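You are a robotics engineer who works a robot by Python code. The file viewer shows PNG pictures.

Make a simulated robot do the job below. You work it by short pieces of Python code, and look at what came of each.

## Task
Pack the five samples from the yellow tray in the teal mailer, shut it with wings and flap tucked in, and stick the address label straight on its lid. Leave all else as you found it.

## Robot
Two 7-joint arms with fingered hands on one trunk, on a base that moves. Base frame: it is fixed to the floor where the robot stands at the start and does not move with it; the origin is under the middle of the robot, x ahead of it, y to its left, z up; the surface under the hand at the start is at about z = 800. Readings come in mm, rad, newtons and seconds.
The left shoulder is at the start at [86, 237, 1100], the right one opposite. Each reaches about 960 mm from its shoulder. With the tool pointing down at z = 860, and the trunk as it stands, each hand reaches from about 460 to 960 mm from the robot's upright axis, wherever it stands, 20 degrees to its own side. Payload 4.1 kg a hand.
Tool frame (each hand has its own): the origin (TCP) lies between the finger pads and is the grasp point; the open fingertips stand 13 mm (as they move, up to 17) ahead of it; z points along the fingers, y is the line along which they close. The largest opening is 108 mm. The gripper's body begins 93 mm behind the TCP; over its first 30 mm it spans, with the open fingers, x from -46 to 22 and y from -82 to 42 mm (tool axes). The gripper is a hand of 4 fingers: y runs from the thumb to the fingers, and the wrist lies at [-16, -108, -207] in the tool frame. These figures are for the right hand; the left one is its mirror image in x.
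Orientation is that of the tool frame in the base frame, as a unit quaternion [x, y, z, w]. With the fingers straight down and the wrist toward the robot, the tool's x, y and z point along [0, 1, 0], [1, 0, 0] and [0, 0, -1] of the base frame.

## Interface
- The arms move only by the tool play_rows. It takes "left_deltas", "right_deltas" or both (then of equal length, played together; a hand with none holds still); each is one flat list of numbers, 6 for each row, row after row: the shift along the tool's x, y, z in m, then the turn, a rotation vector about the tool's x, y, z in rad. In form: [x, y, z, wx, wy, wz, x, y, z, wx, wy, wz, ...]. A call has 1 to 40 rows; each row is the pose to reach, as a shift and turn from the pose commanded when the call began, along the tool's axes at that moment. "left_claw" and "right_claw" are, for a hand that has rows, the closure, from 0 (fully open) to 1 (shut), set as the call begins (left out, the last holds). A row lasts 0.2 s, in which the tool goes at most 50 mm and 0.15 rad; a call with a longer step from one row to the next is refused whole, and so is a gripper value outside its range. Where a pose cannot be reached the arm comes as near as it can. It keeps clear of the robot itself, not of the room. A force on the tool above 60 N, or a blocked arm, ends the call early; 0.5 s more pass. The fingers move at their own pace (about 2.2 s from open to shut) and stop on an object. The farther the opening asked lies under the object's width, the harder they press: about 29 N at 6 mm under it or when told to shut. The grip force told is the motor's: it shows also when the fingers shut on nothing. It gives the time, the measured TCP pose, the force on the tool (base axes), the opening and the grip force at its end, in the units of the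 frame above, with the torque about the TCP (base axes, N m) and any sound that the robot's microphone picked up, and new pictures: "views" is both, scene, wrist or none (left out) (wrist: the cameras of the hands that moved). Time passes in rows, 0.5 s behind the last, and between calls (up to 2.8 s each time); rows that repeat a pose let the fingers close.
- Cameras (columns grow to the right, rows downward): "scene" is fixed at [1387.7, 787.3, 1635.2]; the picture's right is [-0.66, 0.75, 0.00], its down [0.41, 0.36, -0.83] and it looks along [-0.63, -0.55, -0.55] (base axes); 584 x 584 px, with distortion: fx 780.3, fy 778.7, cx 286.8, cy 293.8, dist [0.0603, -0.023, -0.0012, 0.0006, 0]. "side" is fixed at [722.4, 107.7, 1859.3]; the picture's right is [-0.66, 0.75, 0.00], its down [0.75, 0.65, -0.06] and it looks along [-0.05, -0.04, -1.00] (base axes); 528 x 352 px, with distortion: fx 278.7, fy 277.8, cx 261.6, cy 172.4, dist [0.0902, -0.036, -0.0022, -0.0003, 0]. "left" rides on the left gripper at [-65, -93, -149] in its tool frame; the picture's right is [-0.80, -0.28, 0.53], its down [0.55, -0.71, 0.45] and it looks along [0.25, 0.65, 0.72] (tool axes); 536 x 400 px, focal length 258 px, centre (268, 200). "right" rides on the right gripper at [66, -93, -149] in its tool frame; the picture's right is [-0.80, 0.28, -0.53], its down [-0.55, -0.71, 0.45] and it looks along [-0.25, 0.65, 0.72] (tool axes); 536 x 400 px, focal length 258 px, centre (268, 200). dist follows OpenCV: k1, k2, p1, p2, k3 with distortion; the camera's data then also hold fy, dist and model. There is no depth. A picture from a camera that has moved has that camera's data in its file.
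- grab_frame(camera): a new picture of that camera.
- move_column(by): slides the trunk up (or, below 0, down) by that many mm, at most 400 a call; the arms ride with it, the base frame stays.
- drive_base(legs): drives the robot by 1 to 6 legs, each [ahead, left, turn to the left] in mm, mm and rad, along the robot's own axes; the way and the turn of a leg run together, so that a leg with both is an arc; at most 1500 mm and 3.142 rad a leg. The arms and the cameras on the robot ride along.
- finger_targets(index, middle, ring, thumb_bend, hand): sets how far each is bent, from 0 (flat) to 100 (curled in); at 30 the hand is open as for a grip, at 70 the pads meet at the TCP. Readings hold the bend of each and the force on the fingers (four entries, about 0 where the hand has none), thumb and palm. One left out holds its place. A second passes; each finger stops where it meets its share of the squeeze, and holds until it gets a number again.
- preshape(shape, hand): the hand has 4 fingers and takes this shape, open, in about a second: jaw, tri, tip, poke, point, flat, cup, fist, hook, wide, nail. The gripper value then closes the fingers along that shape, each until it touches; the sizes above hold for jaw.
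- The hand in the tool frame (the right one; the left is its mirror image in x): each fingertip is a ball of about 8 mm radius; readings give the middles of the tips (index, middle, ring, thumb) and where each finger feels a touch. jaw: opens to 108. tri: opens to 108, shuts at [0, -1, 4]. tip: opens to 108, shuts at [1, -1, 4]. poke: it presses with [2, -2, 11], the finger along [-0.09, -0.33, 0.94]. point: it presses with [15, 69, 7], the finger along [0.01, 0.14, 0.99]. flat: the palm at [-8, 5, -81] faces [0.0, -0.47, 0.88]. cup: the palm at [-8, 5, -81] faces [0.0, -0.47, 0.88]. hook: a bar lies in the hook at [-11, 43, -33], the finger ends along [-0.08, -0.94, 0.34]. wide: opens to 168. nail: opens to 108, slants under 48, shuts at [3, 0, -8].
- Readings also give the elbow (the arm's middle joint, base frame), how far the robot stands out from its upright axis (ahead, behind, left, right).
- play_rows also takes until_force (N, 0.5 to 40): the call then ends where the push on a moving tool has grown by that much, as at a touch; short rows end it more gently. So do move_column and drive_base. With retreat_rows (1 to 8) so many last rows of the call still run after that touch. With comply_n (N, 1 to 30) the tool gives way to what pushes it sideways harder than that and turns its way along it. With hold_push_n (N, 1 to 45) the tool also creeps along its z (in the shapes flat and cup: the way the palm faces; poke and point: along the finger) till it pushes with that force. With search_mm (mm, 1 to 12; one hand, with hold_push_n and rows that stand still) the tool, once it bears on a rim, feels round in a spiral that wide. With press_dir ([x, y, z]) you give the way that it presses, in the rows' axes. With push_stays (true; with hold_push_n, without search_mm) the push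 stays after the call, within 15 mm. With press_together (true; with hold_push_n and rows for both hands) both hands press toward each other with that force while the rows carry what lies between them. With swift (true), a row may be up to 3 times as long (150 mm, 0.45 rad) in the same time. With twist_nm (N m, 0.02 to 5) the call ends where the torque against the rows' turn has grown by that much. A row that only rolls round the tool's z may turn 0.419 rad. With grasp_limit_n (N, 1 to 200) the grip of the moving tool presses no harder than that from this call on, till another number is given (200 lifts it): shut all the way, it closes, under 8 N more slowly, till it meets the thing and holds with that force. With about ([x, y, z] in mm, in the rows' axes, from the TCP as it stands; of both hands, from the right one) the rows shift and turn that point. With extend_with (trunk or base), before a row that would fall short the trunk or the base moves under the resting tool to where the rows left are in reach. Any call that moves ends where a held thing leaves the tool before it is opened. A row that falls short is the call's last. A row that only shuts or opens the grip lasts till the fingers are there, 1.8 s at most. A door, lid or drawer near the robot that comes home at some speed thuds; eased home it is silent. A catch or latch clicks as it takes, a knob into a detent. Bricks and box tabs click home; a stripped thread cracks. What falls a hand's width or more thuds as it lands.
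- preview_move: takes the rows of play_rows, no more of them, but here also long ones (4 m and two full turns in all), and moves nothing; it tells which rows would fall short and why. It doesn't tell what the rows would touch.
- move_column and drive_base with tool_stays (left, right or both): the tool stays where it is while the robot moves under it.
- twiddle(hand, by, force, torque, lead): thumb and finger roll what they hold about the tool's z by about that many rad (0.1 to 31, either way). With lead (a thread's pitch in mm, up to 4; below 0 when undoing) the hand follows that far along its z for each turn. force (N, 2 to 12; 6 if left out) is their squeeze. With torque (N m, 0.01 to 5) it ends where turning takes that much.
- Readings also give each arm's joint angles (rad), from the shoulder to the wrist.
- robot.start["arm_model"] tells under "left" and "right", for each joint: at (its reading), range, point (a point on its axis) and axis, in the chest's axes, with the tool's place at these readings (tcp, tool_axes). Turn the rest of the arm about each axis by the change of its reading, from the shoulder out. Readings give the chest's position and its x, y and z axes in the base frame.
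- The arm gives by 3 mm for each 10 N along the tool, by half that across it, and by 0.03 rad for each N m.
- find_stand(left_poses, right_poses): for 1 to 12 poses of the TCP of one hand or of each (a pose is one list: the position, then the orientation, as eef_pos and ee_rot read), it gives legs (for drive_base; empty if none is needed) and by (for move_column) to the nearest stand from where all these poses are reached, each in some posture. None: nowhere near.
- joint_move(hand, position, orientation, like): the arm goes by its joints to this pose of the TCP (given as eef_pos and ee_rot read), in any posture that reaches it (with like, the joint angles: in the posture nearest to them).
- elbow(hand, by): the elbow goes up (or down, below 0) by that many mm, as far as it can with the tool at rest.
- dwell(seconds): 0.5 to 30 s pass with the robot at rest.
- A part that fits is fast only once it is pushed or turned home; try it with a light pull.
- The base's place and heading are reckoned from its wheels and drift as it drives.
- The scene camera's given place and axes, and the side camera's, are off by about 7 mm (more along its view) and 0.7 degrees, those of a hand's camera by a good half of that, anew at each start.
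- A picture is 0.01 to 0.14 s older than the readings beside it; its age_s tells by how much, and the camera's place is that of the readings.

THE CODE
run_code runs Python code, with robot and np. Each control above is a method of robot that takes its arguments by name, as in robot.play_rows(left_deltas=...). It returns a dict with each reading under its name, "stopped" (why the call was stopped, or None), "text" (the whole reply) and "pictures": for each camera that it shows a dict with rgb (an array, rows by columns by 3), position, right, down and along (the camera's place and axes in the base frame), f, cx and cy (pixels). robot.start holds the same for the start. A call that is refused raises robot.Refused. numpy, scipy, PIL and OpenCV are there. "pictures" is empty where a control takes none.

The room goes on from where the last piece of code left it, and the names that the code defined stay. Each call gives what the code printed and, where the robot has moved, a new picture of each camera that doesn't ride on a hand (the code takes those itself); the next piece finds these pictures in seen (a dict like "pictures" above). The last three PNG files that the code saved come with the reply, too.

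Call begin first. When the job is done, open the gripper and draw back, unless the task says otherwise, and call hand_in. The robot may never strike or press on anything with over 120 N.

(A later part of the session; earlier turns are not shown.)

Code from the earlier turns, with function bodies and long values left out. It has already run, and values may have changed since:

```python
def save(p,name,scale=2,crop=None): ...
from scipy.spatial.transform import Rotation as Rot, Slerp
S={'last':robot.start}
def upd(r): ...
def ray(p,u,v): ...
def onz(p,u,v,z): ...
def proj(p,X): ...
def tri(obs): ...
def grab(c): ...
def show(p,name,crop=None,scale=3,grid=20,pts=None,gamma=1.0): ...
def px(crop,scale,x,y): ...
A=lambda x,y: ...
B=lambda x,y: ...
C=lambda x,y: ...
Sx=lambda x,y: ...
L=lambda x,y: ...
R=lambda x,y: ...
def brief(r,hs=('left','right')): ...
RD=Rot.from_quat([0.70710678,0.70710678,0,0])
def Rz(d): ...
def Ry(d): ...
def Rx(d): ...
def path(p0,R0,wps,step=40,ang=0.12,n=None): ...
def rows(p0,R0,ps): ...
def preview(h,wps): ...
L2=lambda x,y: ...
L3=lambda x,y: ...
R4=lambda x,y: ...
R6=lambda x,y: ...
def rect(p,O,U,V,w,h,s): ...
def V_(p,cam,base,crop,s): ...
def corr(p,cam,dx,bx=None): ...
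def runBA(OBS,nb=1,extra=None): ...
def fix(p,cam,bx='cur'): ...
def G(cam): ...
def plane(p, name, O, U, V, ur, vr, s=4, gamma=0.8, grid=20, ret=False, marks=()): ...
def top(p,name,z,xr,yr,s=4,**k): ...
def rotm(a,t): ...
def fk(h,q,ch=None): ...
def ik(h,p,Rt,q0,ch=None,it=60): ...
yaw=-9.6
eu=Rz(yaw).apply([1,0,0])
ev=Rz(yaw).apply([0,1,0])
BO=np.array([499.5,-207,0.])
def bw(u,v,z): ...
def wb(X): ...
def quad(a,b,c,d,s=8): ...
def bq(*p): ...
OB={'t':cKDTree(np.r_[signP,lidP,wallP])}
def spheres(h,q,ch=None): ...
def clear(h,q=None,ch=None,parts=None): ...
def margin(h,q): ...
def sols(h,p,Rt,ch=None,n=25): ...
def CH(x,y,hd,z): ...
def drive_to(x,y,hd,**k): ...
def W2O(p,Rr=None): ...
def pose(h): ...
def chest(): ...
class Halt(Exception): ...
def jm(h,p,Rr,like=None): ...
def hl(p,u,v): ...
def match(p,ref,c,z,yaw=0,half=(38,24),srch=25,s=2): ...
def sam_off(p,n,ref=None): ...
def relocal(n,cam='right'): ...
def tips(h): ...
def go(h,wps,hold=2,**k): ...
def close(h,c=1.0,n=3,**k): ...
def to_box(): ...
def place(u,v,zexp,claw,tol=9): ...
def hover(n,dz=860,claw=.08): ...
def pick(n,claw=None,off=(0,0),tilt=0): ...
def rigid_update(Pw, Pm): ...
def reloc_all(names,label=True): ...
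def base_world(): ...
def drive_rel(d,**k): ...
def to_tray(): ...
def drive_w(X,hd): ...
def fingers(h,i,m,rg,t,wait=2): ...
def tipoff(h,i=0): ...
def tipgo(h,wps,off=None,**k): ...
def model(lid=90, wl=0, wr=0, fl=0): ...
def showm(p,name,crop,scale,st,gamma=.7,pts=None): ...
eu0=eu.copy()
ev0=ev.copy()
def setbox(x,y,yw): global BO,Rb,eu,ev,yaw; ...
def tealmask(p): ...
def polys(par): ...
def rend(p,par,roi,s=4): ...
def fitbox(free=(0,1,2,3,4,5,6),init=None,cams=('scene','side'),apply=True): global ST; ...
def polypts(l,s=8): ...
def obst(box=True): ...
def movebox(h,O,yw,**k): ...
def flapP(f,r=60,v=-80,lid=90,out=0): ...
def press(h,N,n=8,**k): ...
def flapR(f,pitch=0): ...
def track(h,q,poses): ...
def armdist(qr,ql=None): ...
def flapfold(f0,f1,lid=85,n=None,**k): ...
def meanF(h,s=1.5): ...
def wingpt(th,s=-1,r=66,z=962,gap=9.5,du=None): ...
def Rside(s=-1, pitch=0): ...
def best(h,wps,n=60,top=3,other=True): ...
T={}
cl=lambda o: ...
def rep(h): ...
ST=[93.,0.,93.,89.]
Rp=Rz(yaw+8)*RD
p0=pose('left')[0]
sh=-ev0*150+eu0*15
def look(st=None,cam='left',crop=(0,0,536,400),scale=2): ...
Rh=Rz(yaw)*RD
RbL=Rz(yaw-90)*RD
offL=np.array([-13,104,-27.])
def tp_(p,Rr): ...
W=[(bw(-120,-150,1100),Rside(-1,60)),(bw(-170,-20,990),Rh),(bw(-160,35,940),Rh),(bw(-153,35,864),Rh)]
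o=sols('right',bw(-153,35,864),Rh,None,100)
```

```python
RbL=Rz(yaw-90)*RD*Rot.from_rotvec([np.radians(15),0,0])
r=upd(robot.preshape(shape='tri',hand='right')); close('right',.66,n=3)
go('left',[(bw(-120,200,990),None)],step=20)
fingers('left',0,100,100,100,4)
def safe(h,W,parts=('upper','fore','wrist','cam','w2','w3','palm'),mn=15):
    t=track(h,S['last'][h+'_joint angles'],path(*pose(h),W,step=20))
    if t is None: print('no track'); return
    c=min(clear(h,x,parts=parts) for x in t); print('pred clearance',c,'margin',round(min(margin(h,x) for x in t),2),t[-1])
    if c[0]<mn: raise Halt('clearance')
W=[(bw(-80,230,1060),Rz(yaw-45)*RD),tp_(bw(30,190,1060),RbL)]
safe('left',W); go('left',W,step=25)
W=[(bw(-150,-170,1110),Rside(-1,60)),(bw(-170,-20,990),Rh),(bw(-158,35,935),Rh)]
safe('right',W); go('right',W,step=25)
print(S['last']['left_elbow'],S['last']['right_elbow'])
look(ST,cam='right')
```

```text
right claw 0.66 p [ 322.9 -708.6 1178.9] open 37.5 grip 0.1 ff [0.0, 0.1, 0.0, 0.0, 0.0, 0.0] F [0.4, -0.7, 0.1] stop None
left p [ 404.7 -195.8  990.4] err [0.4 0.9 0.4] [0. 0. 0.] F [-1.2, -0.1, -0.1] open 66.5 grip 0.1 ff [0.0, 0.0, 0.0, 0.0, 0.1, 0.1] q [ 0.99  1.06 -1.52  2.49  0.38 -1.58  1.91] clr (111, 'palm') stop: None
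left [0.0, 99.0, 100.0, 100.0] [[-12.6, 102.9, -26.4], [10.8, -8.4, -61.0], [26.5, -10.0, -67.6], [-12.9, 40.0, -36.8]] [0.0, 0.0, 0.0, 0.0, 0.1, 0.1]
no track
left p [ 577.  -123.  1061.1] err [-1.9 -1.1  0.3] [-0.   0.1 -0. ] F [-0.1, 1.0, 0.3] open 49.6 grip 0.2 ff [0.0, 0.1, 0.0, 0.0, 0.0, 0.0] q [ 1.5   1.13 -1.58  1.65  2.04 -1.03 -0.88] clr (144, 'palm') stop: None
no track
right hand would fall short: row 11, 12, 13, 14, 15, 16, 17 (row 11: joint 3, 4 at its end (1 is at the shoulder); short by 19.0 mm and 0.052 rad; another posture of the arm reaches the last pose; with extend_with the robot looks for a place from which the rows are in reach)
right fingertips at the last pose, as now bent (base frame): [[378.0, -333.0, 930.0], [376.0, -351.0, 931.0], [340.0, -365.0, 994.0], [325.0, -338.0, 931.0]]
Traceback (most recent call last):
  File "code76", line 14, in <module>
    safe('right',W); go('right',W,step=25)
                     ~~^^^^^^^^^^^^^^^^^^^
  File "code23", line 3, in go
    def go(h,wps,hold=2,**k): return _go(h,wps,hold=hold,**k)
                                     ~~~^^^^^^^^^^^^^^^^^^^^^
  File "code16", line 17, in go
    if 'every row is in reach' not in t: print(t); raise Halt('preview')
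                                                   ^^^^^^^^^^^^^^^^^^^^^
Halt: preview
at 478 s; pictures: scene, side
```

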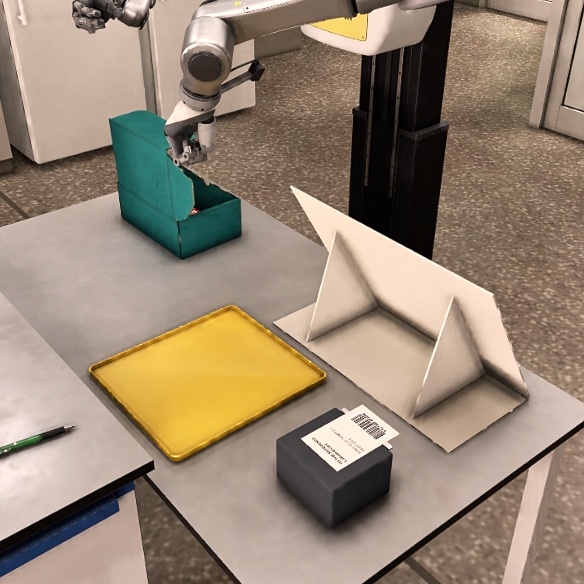

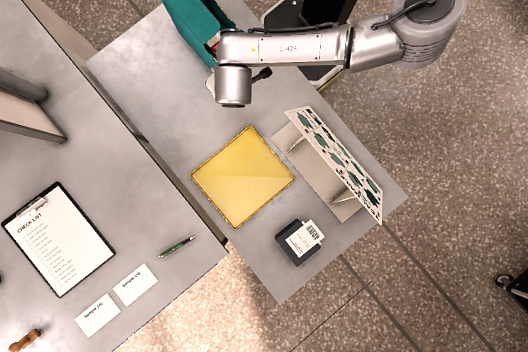

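```python
import inspect
fitbox()
look(ST,cam='left')
for h in ('left','right'):
    print(h,wb(pose(h)[0]).round(),S['last'][h+'_joint angles'])
```

```text
fit x,y,yaw,lid,wl,wr,fl [ 495.8 -411.9   -7.7   92.7   -2.5   93.    90.4]
left [  42.  297. 1061.] [1.503, 1.126, -1.581, 1.646, 2.035, -1.028, -0.883]
right [-131. -317. 1179.] [-0.103, 1.607, -0.52, 2.046, 0.6, 0.686, 2.142]
at 478 s; pictures: a.png, b.png, c.png
```

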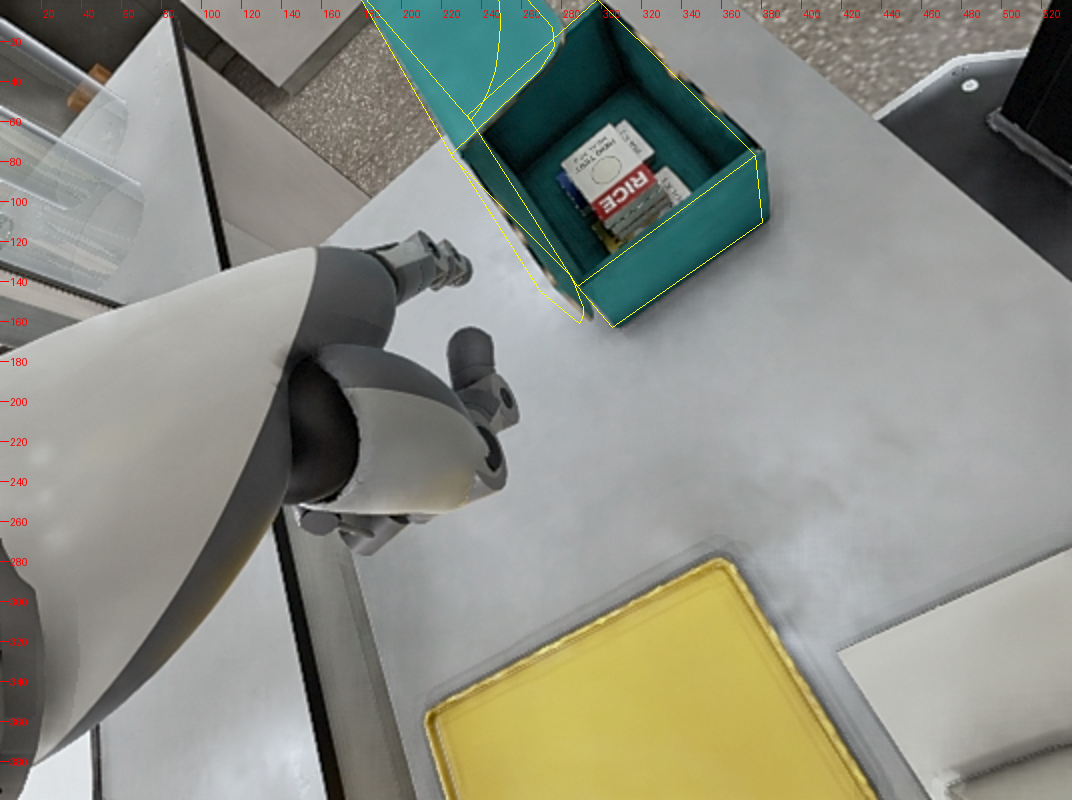

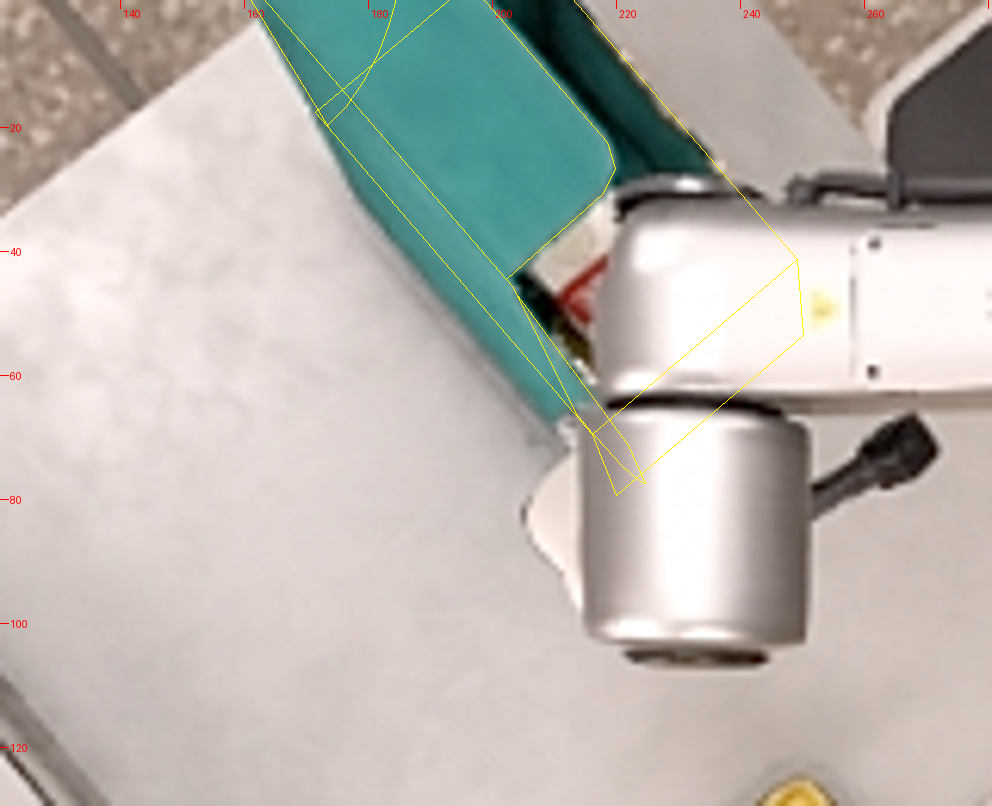

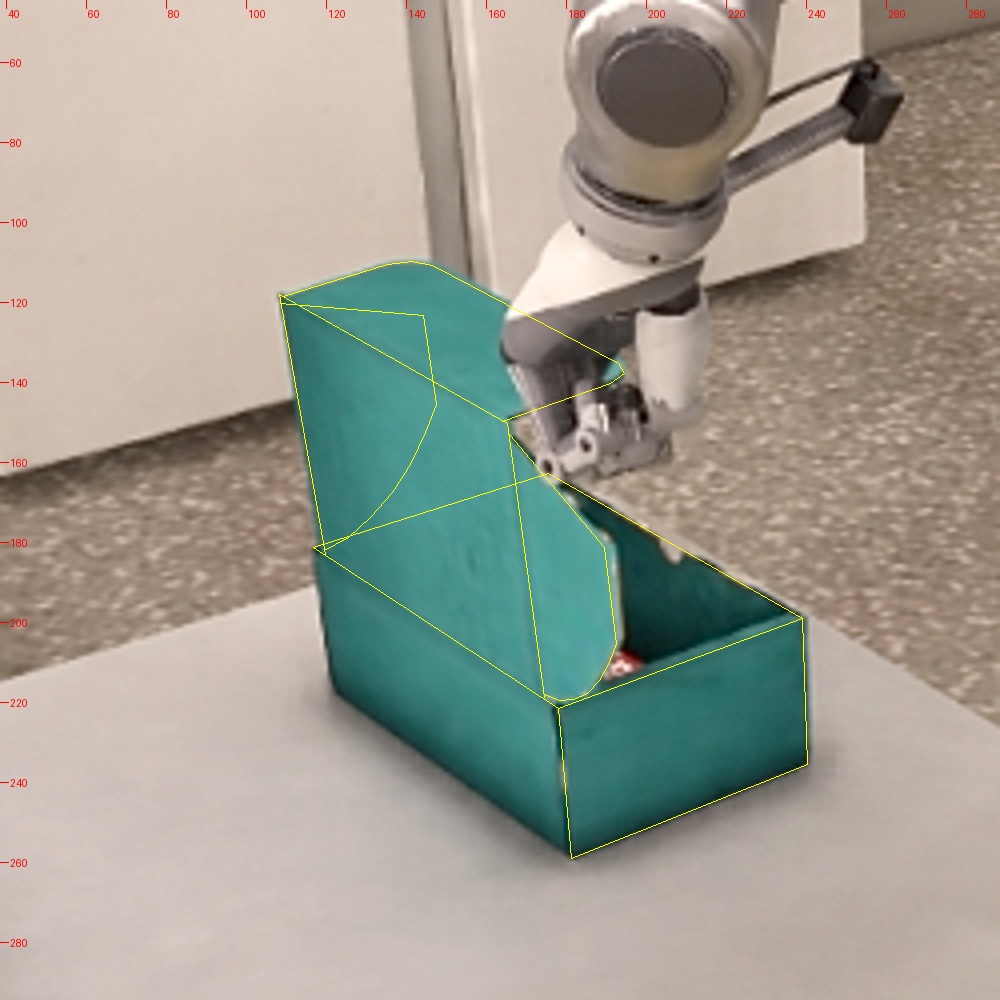

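```python
ST=[92.6,0,93,89.8]; obst()
Rh=Rz(yaw)*RD
print(Rh.as_matrix().round(2))
W=[(bw(-120,-150,1100),Rside(-1,60)),(bw(-170,-20,990),Rh),(bw(-160,35,940),Rh),(bw(-153,35,864),Rh)]
preview('right',W)
try: safe('right',W)
except Halt as e: print(e)
for v in (35,-35,0):
    print('v',v); t=best('right',[(bw(-160,v,960),Rh),(bw(-153,v,864),Rh)])
print(S['last']['right_fingertips'],S['last']['right_opening'])
```

```text
[[ 0.13  0.99  0.  ]
 [ 0.99 -0.13  0.  ]
 [ 0.    0.   -1.  ]]
every row is in reach
right fingertips at the last pose, as now bent (base frame): [[382.0, -334.0, 859.0], [380.0, -352.0, 859.0], [345.0, -366.0, 923.0], [329.0, -340.0, 860.0]]
no track
v 35
  m 0.41 (101, 'wrist') zmin 995 [ 1.79  0.35 -1.94  2.06 -2.29  1.26 -0.83] [ 1.61  0.25 -2.04  1.89 -2.45  1.23 -0.8 ] elbow [-147. -167. 1324.]
  m 0.33 (101, 'wrist') zmin 995 [ 1.59  0.45 -1.75  2.07 -2.36  1.43 -1.02] [ 1.43  0.36 -1.86  1.91 -2.53  1.36 -1.  ] elbow [-151. -223. 1274.]
  m 0.19 (101, 'wrist') zmin 995 [ 1.75  0.4  -2.21  2.32  0.56 -1.32  2.62] [ 1.56  0.3  -2.3   2.11  0.43 -1.29  2.65] elbow [-146. -197. 1308.]
v -35
  m 0.31 (101, 'wrist') zmin 995 [ 1.87  0.43 -2.12  2.19 -2.4   1.15 -0.69] [ 1.66  0.33 -2.19  2.01 -2.55  1.17 -0.65] elbow [-145. -192. 1352.]
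  m 0.26 (101, 'wrist') zmin 995 [ 1.65  0.58 -1.89  2.2  -2.42  1.32 -0.94] [ 1.48  0.49 -1.98  2.03 -2.6   1.29 -0.92] elbow [-152. -267. 1302.]
  m 0.23 (101, 'wrist') zmin 880 [ 0.07 -0.13 -0.66  2.22 -0.44 -1.78  0.43] [-0.05 -0.05 -0.67  2.03 -0.42 -1.47  0.53] elbow [-543. -171.  934.]
v 0
  m 0.36 (101, 'wrist') zmin 995 [ 1.82  0.4  -2.02  2.12 -2.34  1.21 -0.77] [ 1.63  0.3  -2.11  1.96 -2.5   1.2  -0.73] elbow [-146. -181. 1338.]
  m 0.3 (101, 'wrist') zmin 995 [ 1.62  0.52 -1.82  2.14 -2.38  1.38 -0.98] [ 1.45  0.42 -1.91  1.97 -2.56  1.32 -0.96] elbow [-150. -246. 1288.]
  m 0.24 (101, 'wrist') zmin 995 [ 2.07  0.18 -2.25  2.11 -2.32  0.97 -0.45] [ 1.84  0.07 -2.33  1.94 -2.45  1.02 -0.41] elbow [-167.  -82. 1385.]
[[8.9, 25.8, 3.7], [-8.8, 25.9, 3.3], [-27.0, -7.7, -59.8], [-1.3, -25.7, 2.8]] 37.5
at 478 s; pictures: scene, side
```

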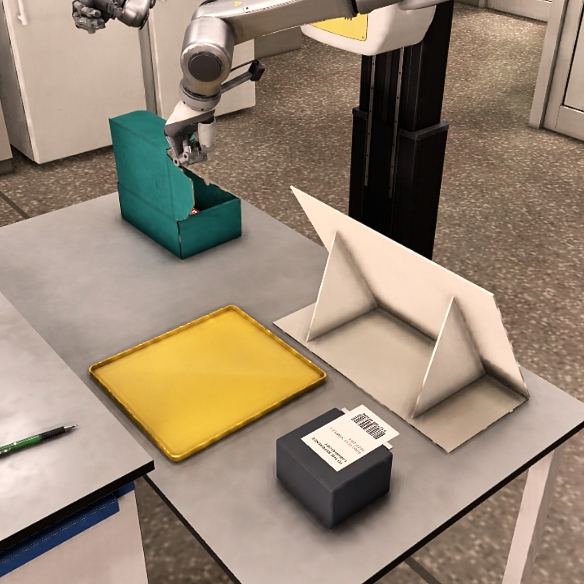

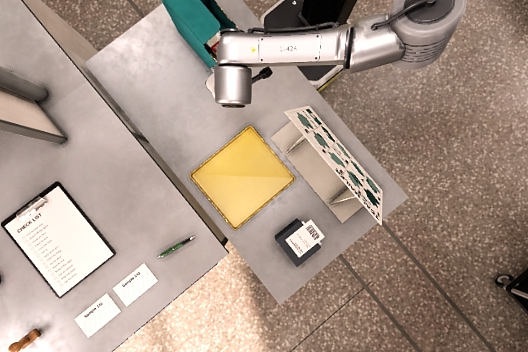

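```python
def jcheck(h,q1,n=30):
    q0=np.array(S['last'][h+'_joint angles']);cs=[];zs=[];ad=[]
    for s in np.linspace(0,1,n):
        q=q0+(np.array(q1)-q0)*s
        cs.append(clear(h,q)); pts,axs,t,T=fk(h,q); zs.append(wb(t))
        cs.append((round(float(OB['t'].query(t)[0]-60)),'tcp'))
    zs=np.array(zs)
    print('minclear',min(cs),'tcp range',zs.min(0).round(),zs.max(0).round())
    return zs
P=bw(-180,-100,1110)
for q in sols('right',P,Rh,None,80):
    t=track('right',q,path(P,Rh,[(bw(-180,0,1000),Rh),(bw(-160,35,940),Rh),(bw(-153,35,864),Rh)],step=25))
    if t:
        print(q.round(2),'->',t[-1].round(2),'m',round(min(margin('right',x) for x in t),2)); jcheck('right',q)
```

```text
[ 1.    0.84 -0.71  2.44 -2.25  1.95 -1.75] -> [ 0.92  0.47 -1.33  1.97 -2.8   1.61 -1.56] m 0.06
minclear (69, 'tcp') tcp range [-322. -317. 1082.] [-136.  -91. 1200.]
[ 1.    0.84 -0.71  2.44 -2.25  1.95 -1.75] -> [ 0.92  0.47 -1.33  1.97 -2.8   1.61 -1.56] m 0.06
minclear (69, 'tcp') tcp range [-322. -317. 1082.] [-136.  -91. 1200.]
[ 1.    0.84 -0.71  2.44 -2.25  1.95 -1.75] -> [ 0.92  0.47 -1.33  1.97 -2.8   1.61 -1.56] m 0.06
minclear (69, 'tcp') tcp range [-322. -317. 1082.] [-136.  -91. 1200.]
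[ 1.    0.84 -0.71  2.44 -2.25  1.95 -1.75] -> [ 0.92  0.47 -1.33  1.97 -2.8   1.61 -1.56] m 0.06
minclear (69, 'tcp') tcp range [-322. -317. 1082.] [-136.  -91. 1200.]
[ 1.11  0.91 -0.85  2.44 -2.2   1.85 -1.66] -> [ 0.92  0.47 -1.33  1.97 -2.8   1.61 -1.56] m 0.06
minclear (69, 'tcp') tcp range [-317. -317. 1083.] [-136.  -89. 1198.]
[ 1.    0.84 -0.71  2.44 -2.25  1.95 -1.75] -> [ 0.92  0.47 -1.33  1.97 -2.8   1.61 -1.56] m 0.06
minclear (69, 'tcp') tcp range [-322. -317. 1082.] [-136.  -91. 1200.]
[ 1.    0.84 -0.71  2.44 -2.25  1.95 -1.75] -> [ 0.92  0.47 -1.33  1.97 -2.8   1.61 -1.56] m 0.06
minclear (69, 'tcp') tcp range [-322. -317. 1082.] [-136.  -91. 1200.]
[ 1.42  1.01 -1.22  2.44 -2.13  1.61 -1.45] -> [ 1.14  0.46 -1.56  1.94 -2.68  1.52 -1.32] m 0.09
minclear (69, 'tcp') tcp range [-304. -317. 1086.] [-136.  -79. 1193.]
[ 1.    0.84 -0.71  2.44 -2.25  1.95 -1.75] -> [ 0.92  0.47 -1.33  1.97 -2.8   1.61 -1.56] m 0.06
minclear (69, 'tcp') tcp range [-322. -317. 1082.] [-136.  -91. 1200.]
[ 1.67  1.03 -1.5   2.44 -2.11  1.44 -1.31] -> [ 1.32  0.41 -1.74  1.92 -2.59  1.43 -1.13] m 0.1
minclear (69, 'tcp') tcp range [-295. -317. 1086.] [-136.  -67. 1189.]
[ 2.    0.95 -1.88  2.43 -2.12  1.19 -1.11] -> [ 1.54  0.3  -1.97  1.9  -2.48  1.28 -0.88] m 0.1
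minclear (69, 'tcp') tcp range [-288. -317. 1083.] [-136.  -41. 1184.]
[ 1.93  0.98 -1.8   2.43 -2.11  1.25 -1.16] -> [ 1.49  0.33 -1.92  1.9  -2.5   1.32 -0.93] m 0.1
minclear (69, 'tcp') tcp range [-289. -317. 1084.] [-136.  -47. 1185.]
[ 1.39  1.01 -1.18  2.44 -2.14  1.63 -1.47] -> [ 1.12  0.46 -1.53  1.95 -2.69  1.53 -1.35] m 0.09
minclear (69, 'tcp') tcp range [-305. -317. 1086.] [-136.  -81. 1193.]
at 478 s; pictures: none, as the robot has not moved
```

```python
print(wb(tips('left')[0]), S['last']['left_fingertips'])
r=upd(robot.drive_base(legs=[[-50,0,0]])); print(r['stopped'], wb(np.r_[base_world()[0][:2],0]) if isinstance(base_world(),tuple) else base_world())
print(wb(tips('left')[0]), wb(pose('right')[0]))
P=bw(-180,-120,1110)
seen_=[]
for q in sols('right',P,Rh,None,80):
    if any(np.abs(q-x).max()<.15 for x in seen_): continue
    seen_.append(q)
    t=track('right',q,path(P,Rh,[(bw(-180,0,1000),Rh),(bw(-160,35,940),Rh),(bw(-153,35,864),Rh)],step=25))
    if t:
        print(q.round(2),'->',t[-1].round(2),'m',round(min(margin('right',x) for x in t),2), armdist(t[-1])); jcheck('right',q)
```

```text
[  29.    190.91 1060.06] [[-12.6, 102.9, -26.4], [10.8, -8.4, -61.0], [26.5, -10.0, -67.6], [-12.9, 40.0, -36.8]]
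None [-660.06   35.62    0.  ]
[ -21.36  193.78 1060.11] [-181.63 -314.89 1179.8 ]
[ 1.51  1.12 -1.36  2.3  -2.12  1.39 -1.57] -> [ 1.23  0.47 -1.59  1.81 -2.6   1.37 -1.35] m 0.22 (290, 'cam', 'palm')
minclear (73, 'tcp') tcp range [-298. -315. 1086.] [-180.  -83. 1183.]
[ 0.86  0.83 -0.53  2.31 -2.32  1.91 -2.03] -> [ 0.87  0.47 -1.19  1.85 -2.8   1.53 -1.74] m 0.06 (289, 'cam', 'palm')
minclear (73, 'tcp') tcp range [-330. -315. 1081.] [-180.  -96. 1193.]
[ 1.07  1.   -0.81  2.3  -2.2   1.7  -1.82] -> [ 0.9   0.47 -1.23  1.85 -2.78  1.52 -1.7 ] m 0.08 (290, 'cam', 'palm')
minclear (73, 'tcp') tcp range [-317. -315. 1084.] [-180.  -95. 1189.]
[ 1.79  1.1  -1.69  2.3  -2.1   1.21 -1.43] -> [ 1.41  0.41 -1.8   1.79 -2.51  1.26 -1.15] m 0.23 (290, 'cam', 'palm')
minclear (73, 'tcp') tcp range [-288. -315. 1084.] [-180.  -67. 1180.]
[ 1.3   1.09 -1.1   2.3  -2.14  1.53 -1.68] -> [ 1.08  0.49 -1.42  1.83 -2.68  1.45 -1.51] m 0.18 (290, 'cam', 'palm')
minclear (73, 'tcp') tcp range [-306. -315. 1086.] [-180.  -91. 1185.]
at 480 s; pictures: scene, side
```

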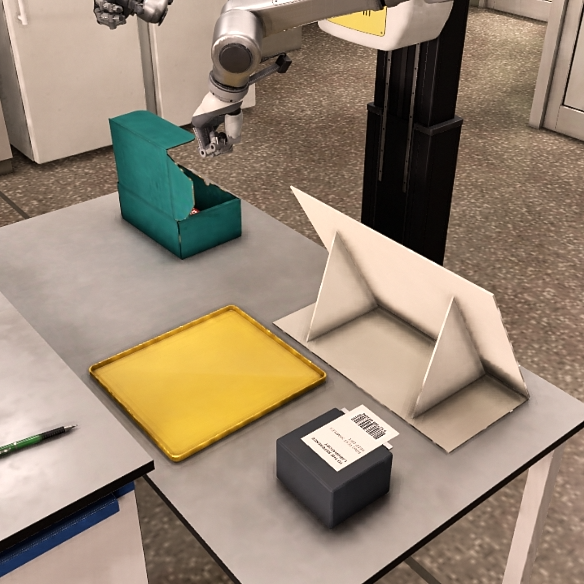

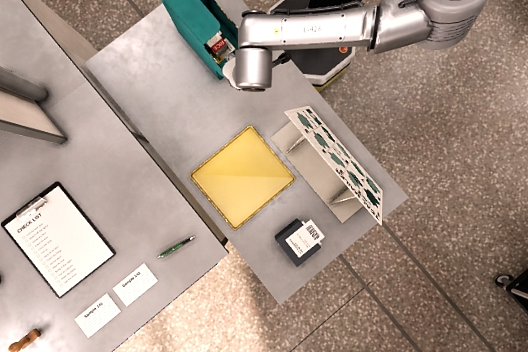

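```python
jm('right',P,Rh,like=[1.6,1.1,-1.46,2.3,-2.1,1.33,-1.52])
W=[(bw(-180,0,1000),Rh),(bw(-158,35,915),Rh)]
safe('right',W)
go('right',W,step=35)
fitbox(free=(0,1,2))
look(ST,cam='right')
```

```text
right jm [ 302.5 -504.4 1110.2] q [ 1.58  1.12 -1.44  2.33 -2.11  1.36 -1.52] elbow [160.0, -813.0, 1422.8] clr (187, 'palm') None
pred clearance (76, 'palm') margin 0.22 [ 1.34  0.5  -1.59  1.91 -2.5   1.41 -1.3 ]
right p [ 343.1 -358.6  914.2] err [-0.8 -2.6 -0.8] [ 0.1 -0.1 -0.1] F [0.3, -0.2, 0.7] open 37.4 grip 0.1 ff [0.1, 0.0, 0.1, 0.0, 0.0, 0.1] q [ 1.34  0.51 -1.59  1.93 -2.51  1.42 -1.29] clr (77, 'palm') stop: None
fit x,y,yaw,lid,wl,wr,fl [ 495.8 -411.9   -7.7   92.6    0.    93.    89.8]
at 487 s; pictures: scene, side, a.png, b.png, c.png
```

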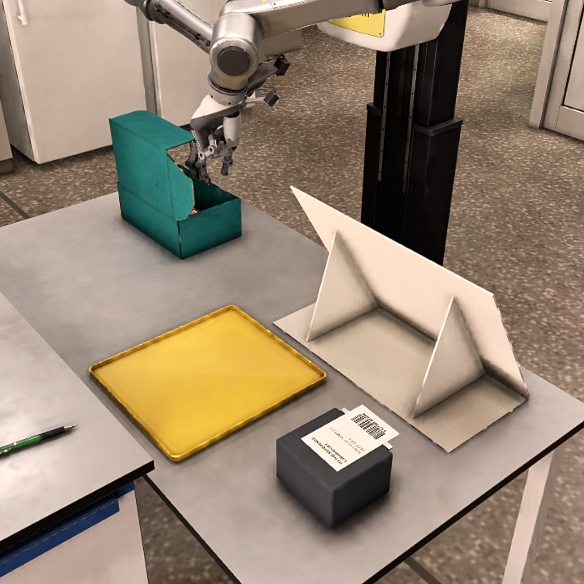

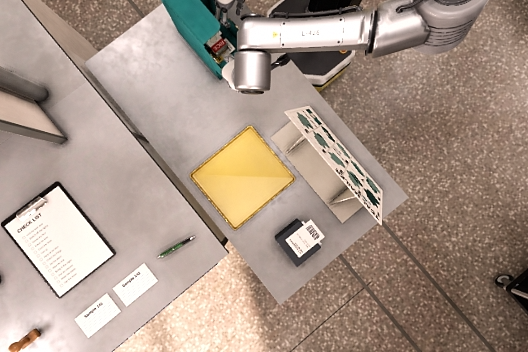

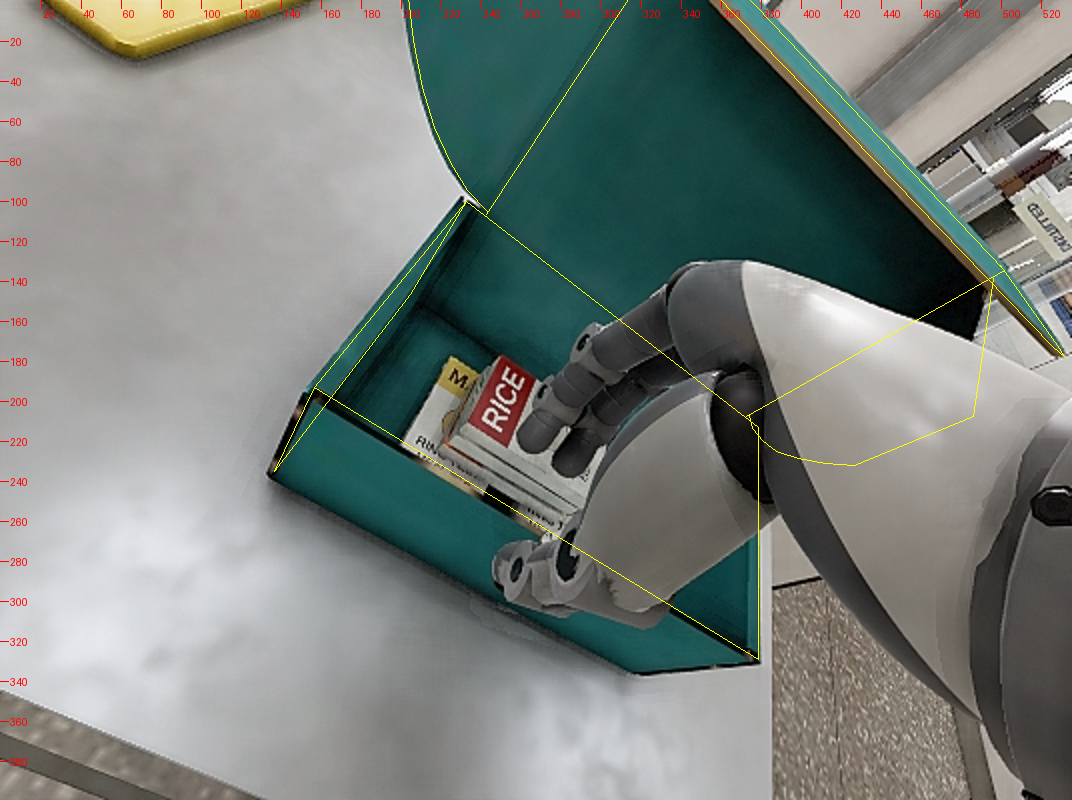

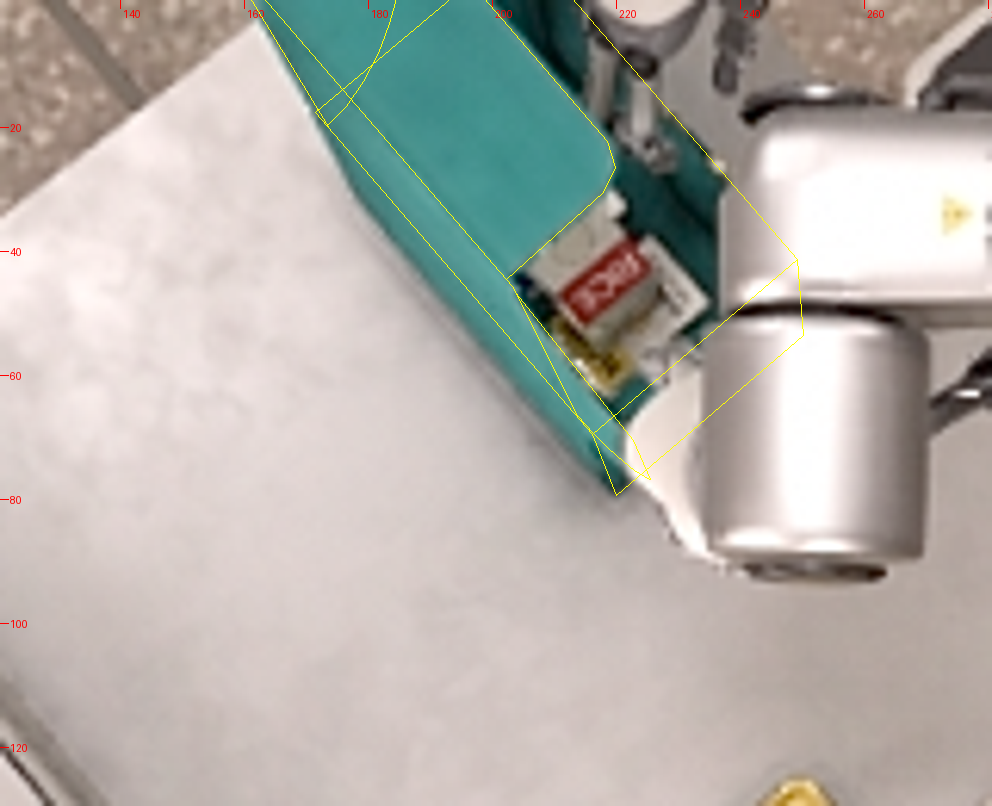

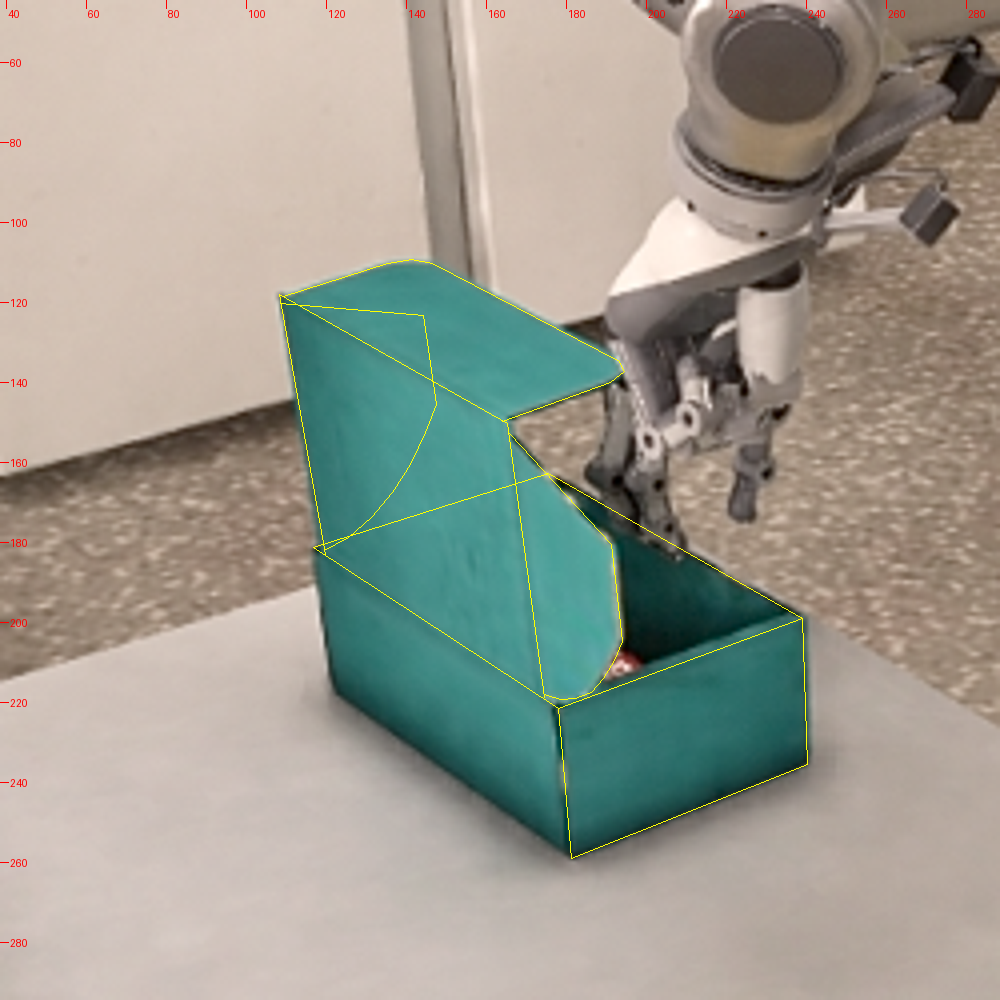

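```python
go('right',[(bw(-154,40,895),Rh),(bw(-154,40,864),Rh)],step=8,until_force=3)
print(wb(pose('right')[0]))
close('right',1.0,grasp_limit_n=29)
r=close('right',1.0,n=3)
print(r['right_fingertips'])
fitbox(free=(0,1,2),apply=False)
look(ST,cam='right')
```

```text
right p [ 348.3 -350.   864.3] err [-0.3  1.5  0.3] [0.1 0.1 0.3] F [0.2, -0.5, 0.3] open 37.4 grip 0.1 ff [0.1, 0.0, 0.0, 0.0, 0.0, 0.0] q [ 1.27  0.45 -1.64  1.83 -2.59  1.37 -1.29] clr (46, 'palm') stop: None
[-154.49   41.44  864.3 ]
right claw 1.0 p [ 348.4 -350.   864.1] open 0.0 grip 29.2 ff [14.3, 13.1, 0.0, 0.1, 27.1, 0.0] F [-0.6, -0.2, 0.4] stop None
right claw 1.0 p [ 348.3 -349.5  864.1] open 0.0 grip 28.5 ff [12.8, 13.7, 0.0, 0.1, 26.6, 0.0] F [-0.9, 0.4, -0.2] stop None
[[8.0, 4.8, 3.9], [-9.3, 5.4, 4.3], [-26.1, -3.6, -71.7], [1.1, -7.6, 2.3]]
fit x,y,yaw,lid,wl,wr,fl [ 495.8 -411.9   -7.8   92.6    0.    93.    89.8]
at 494 s; pictures: scene, side, a.png, b.png, c.png
```

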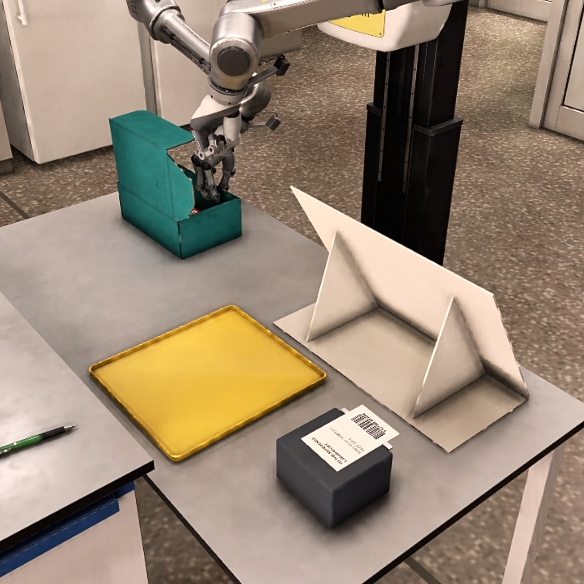

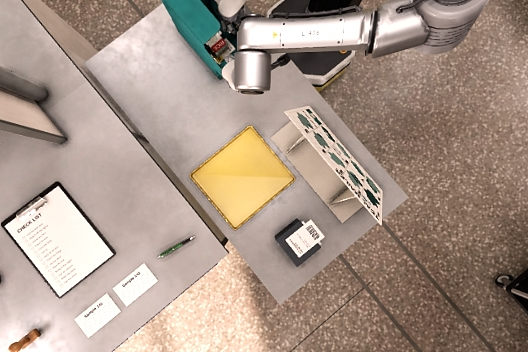

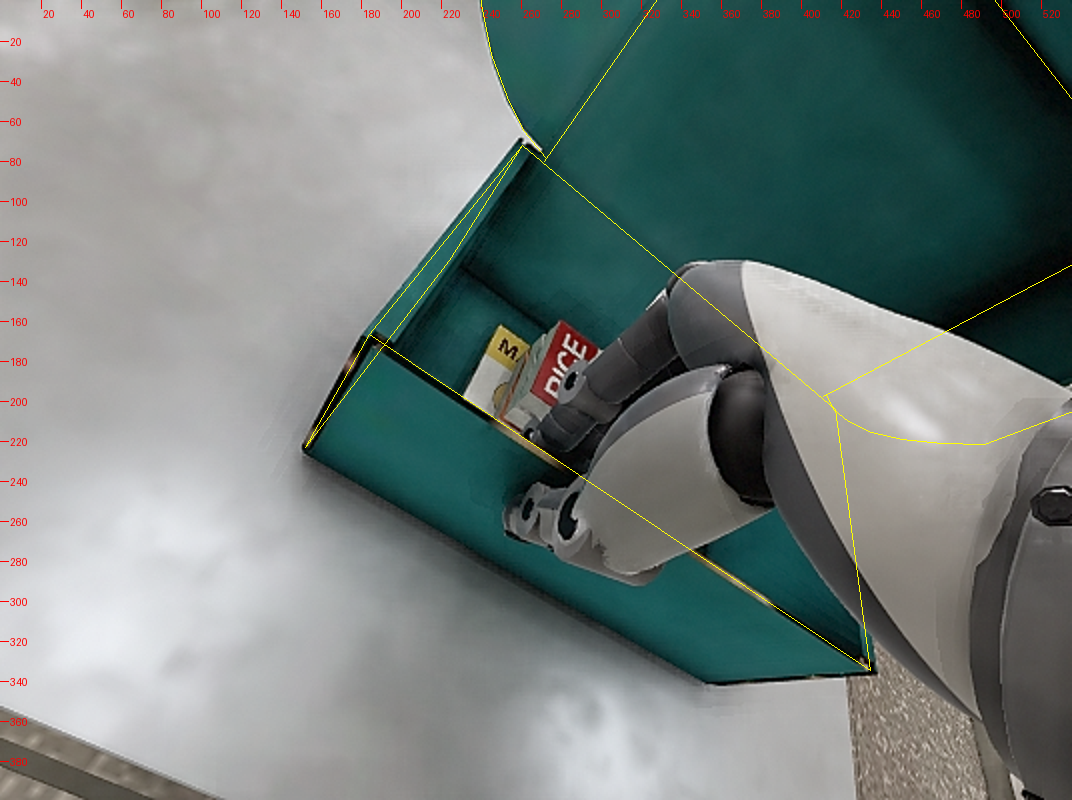

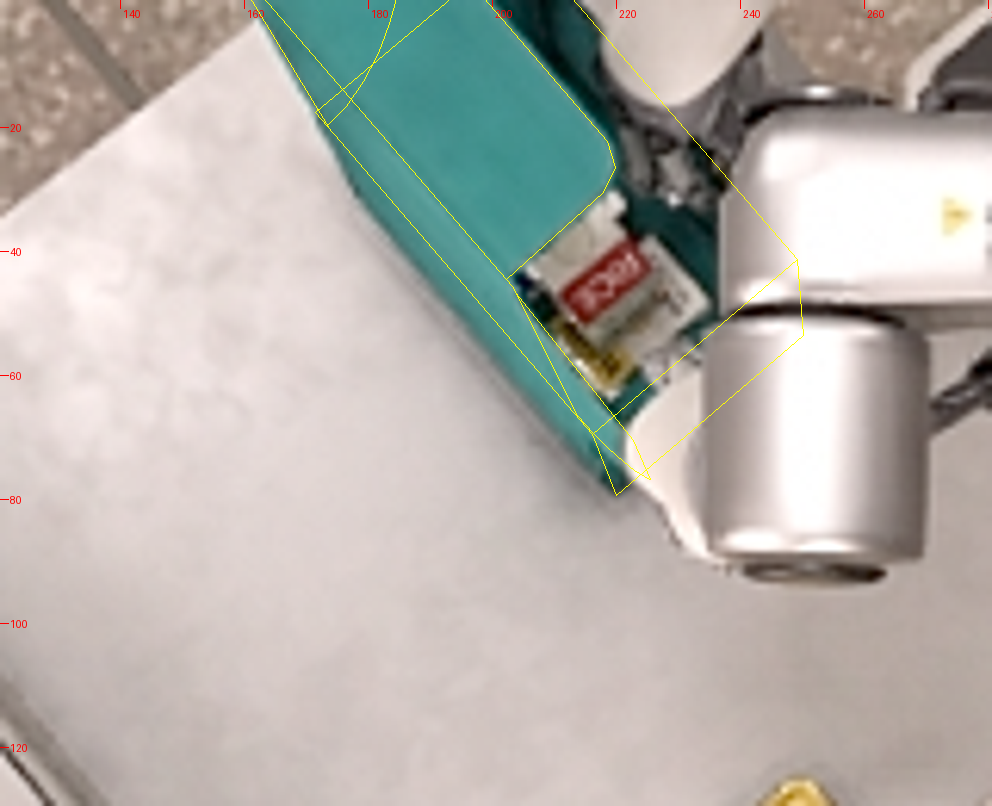

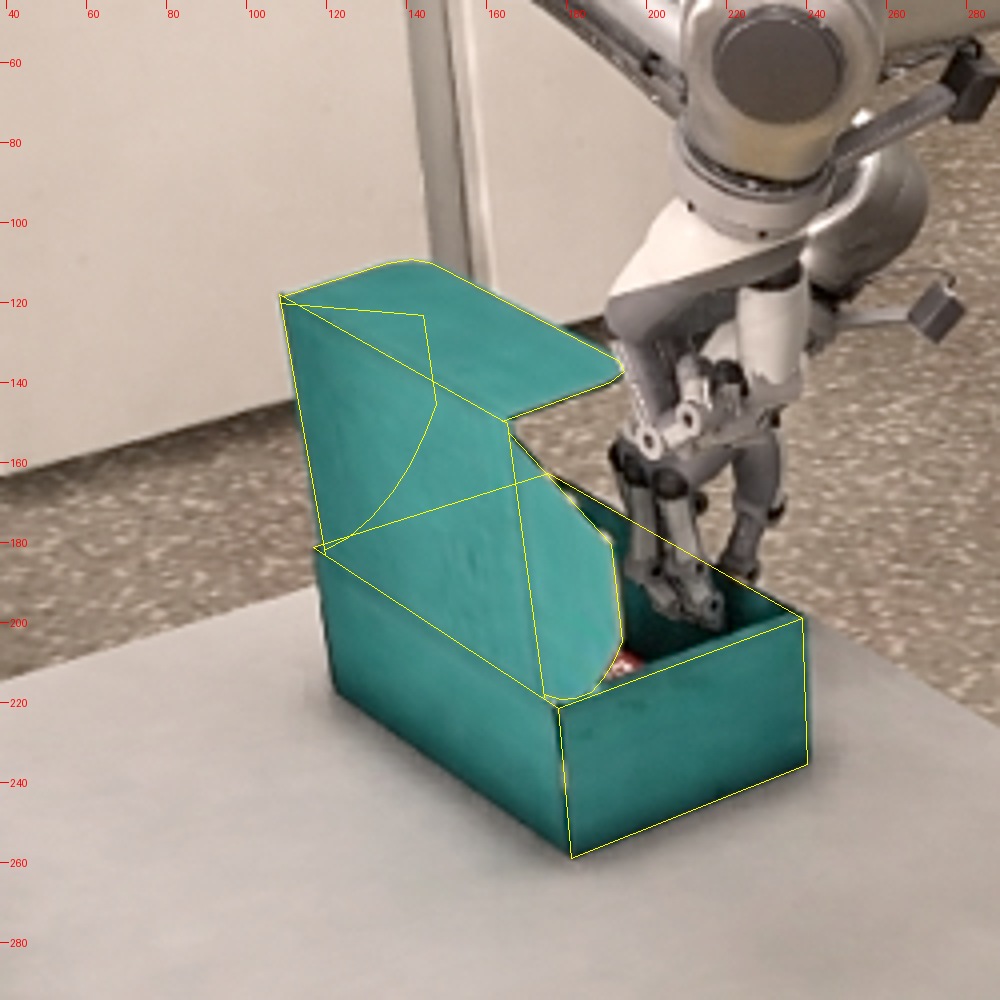

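```python
press('right',18)
RbL=Rz(yaw-90)*RD*Rot.from_rotvec([np.radians(15),0,0])
W=[tp_(bw(30,180,1060),RbL),tp_(bw(28,172.5,962),RbL)]
Wall=W+[tp_(wingpt(th,1),RbL) for th in range(0,101,10)]
safe('left',Wall); preview('left',Wall)
tipgo('left',[(bw(30,180,1060),RbL),(bw(28,172.5,962),RbL)],off=offL,step=20)
look(ST,cam='left')
```

```text
right press [-154.6   42.1  864.6] F [-2.5, -1.1, 18.5] ff [16.1, 14.7, 0.1, 0.0, 32.1, 0.1] [[10.6, 4.0, 4.0], [-10.0, 5.0, 3.8], [-26.1, -3.6, -71.7], [1.4, -6.9, 3.0]] None
chest axes: [[0.9923, -0.1238, -0.0029], [0.1238, 0.9923, -0.0009], [0.003, 0.0006, 1.0]]
pred clearance (42, 'palm') margin 0.73 [ 1.43  0.97 -1.71  1.79  1.8  -0.77 -0.6 ]
every row is in reach
left fingertips at the last pose, as now bent (base frame): [[450.0, -282.0, 962.0], [483.0, -187.0, 1024.0], [499.0, -188.0, 1032.0], [456.0, -224.0, 989.0]]
left tip(uvz) [ 29.2 170.9 962.4] F [0.3, -0.2, 0.0] ff [0.0, 0.1, 0.0, 0.0, 0.0, 0.0] q [ 1.38  0.9  -1.58  1.35  2.01 -0.98 -1.  ] clr (85, 'palm') stop None
at 499 s; pictures: scene, side, a.png, b.png, c.png
```

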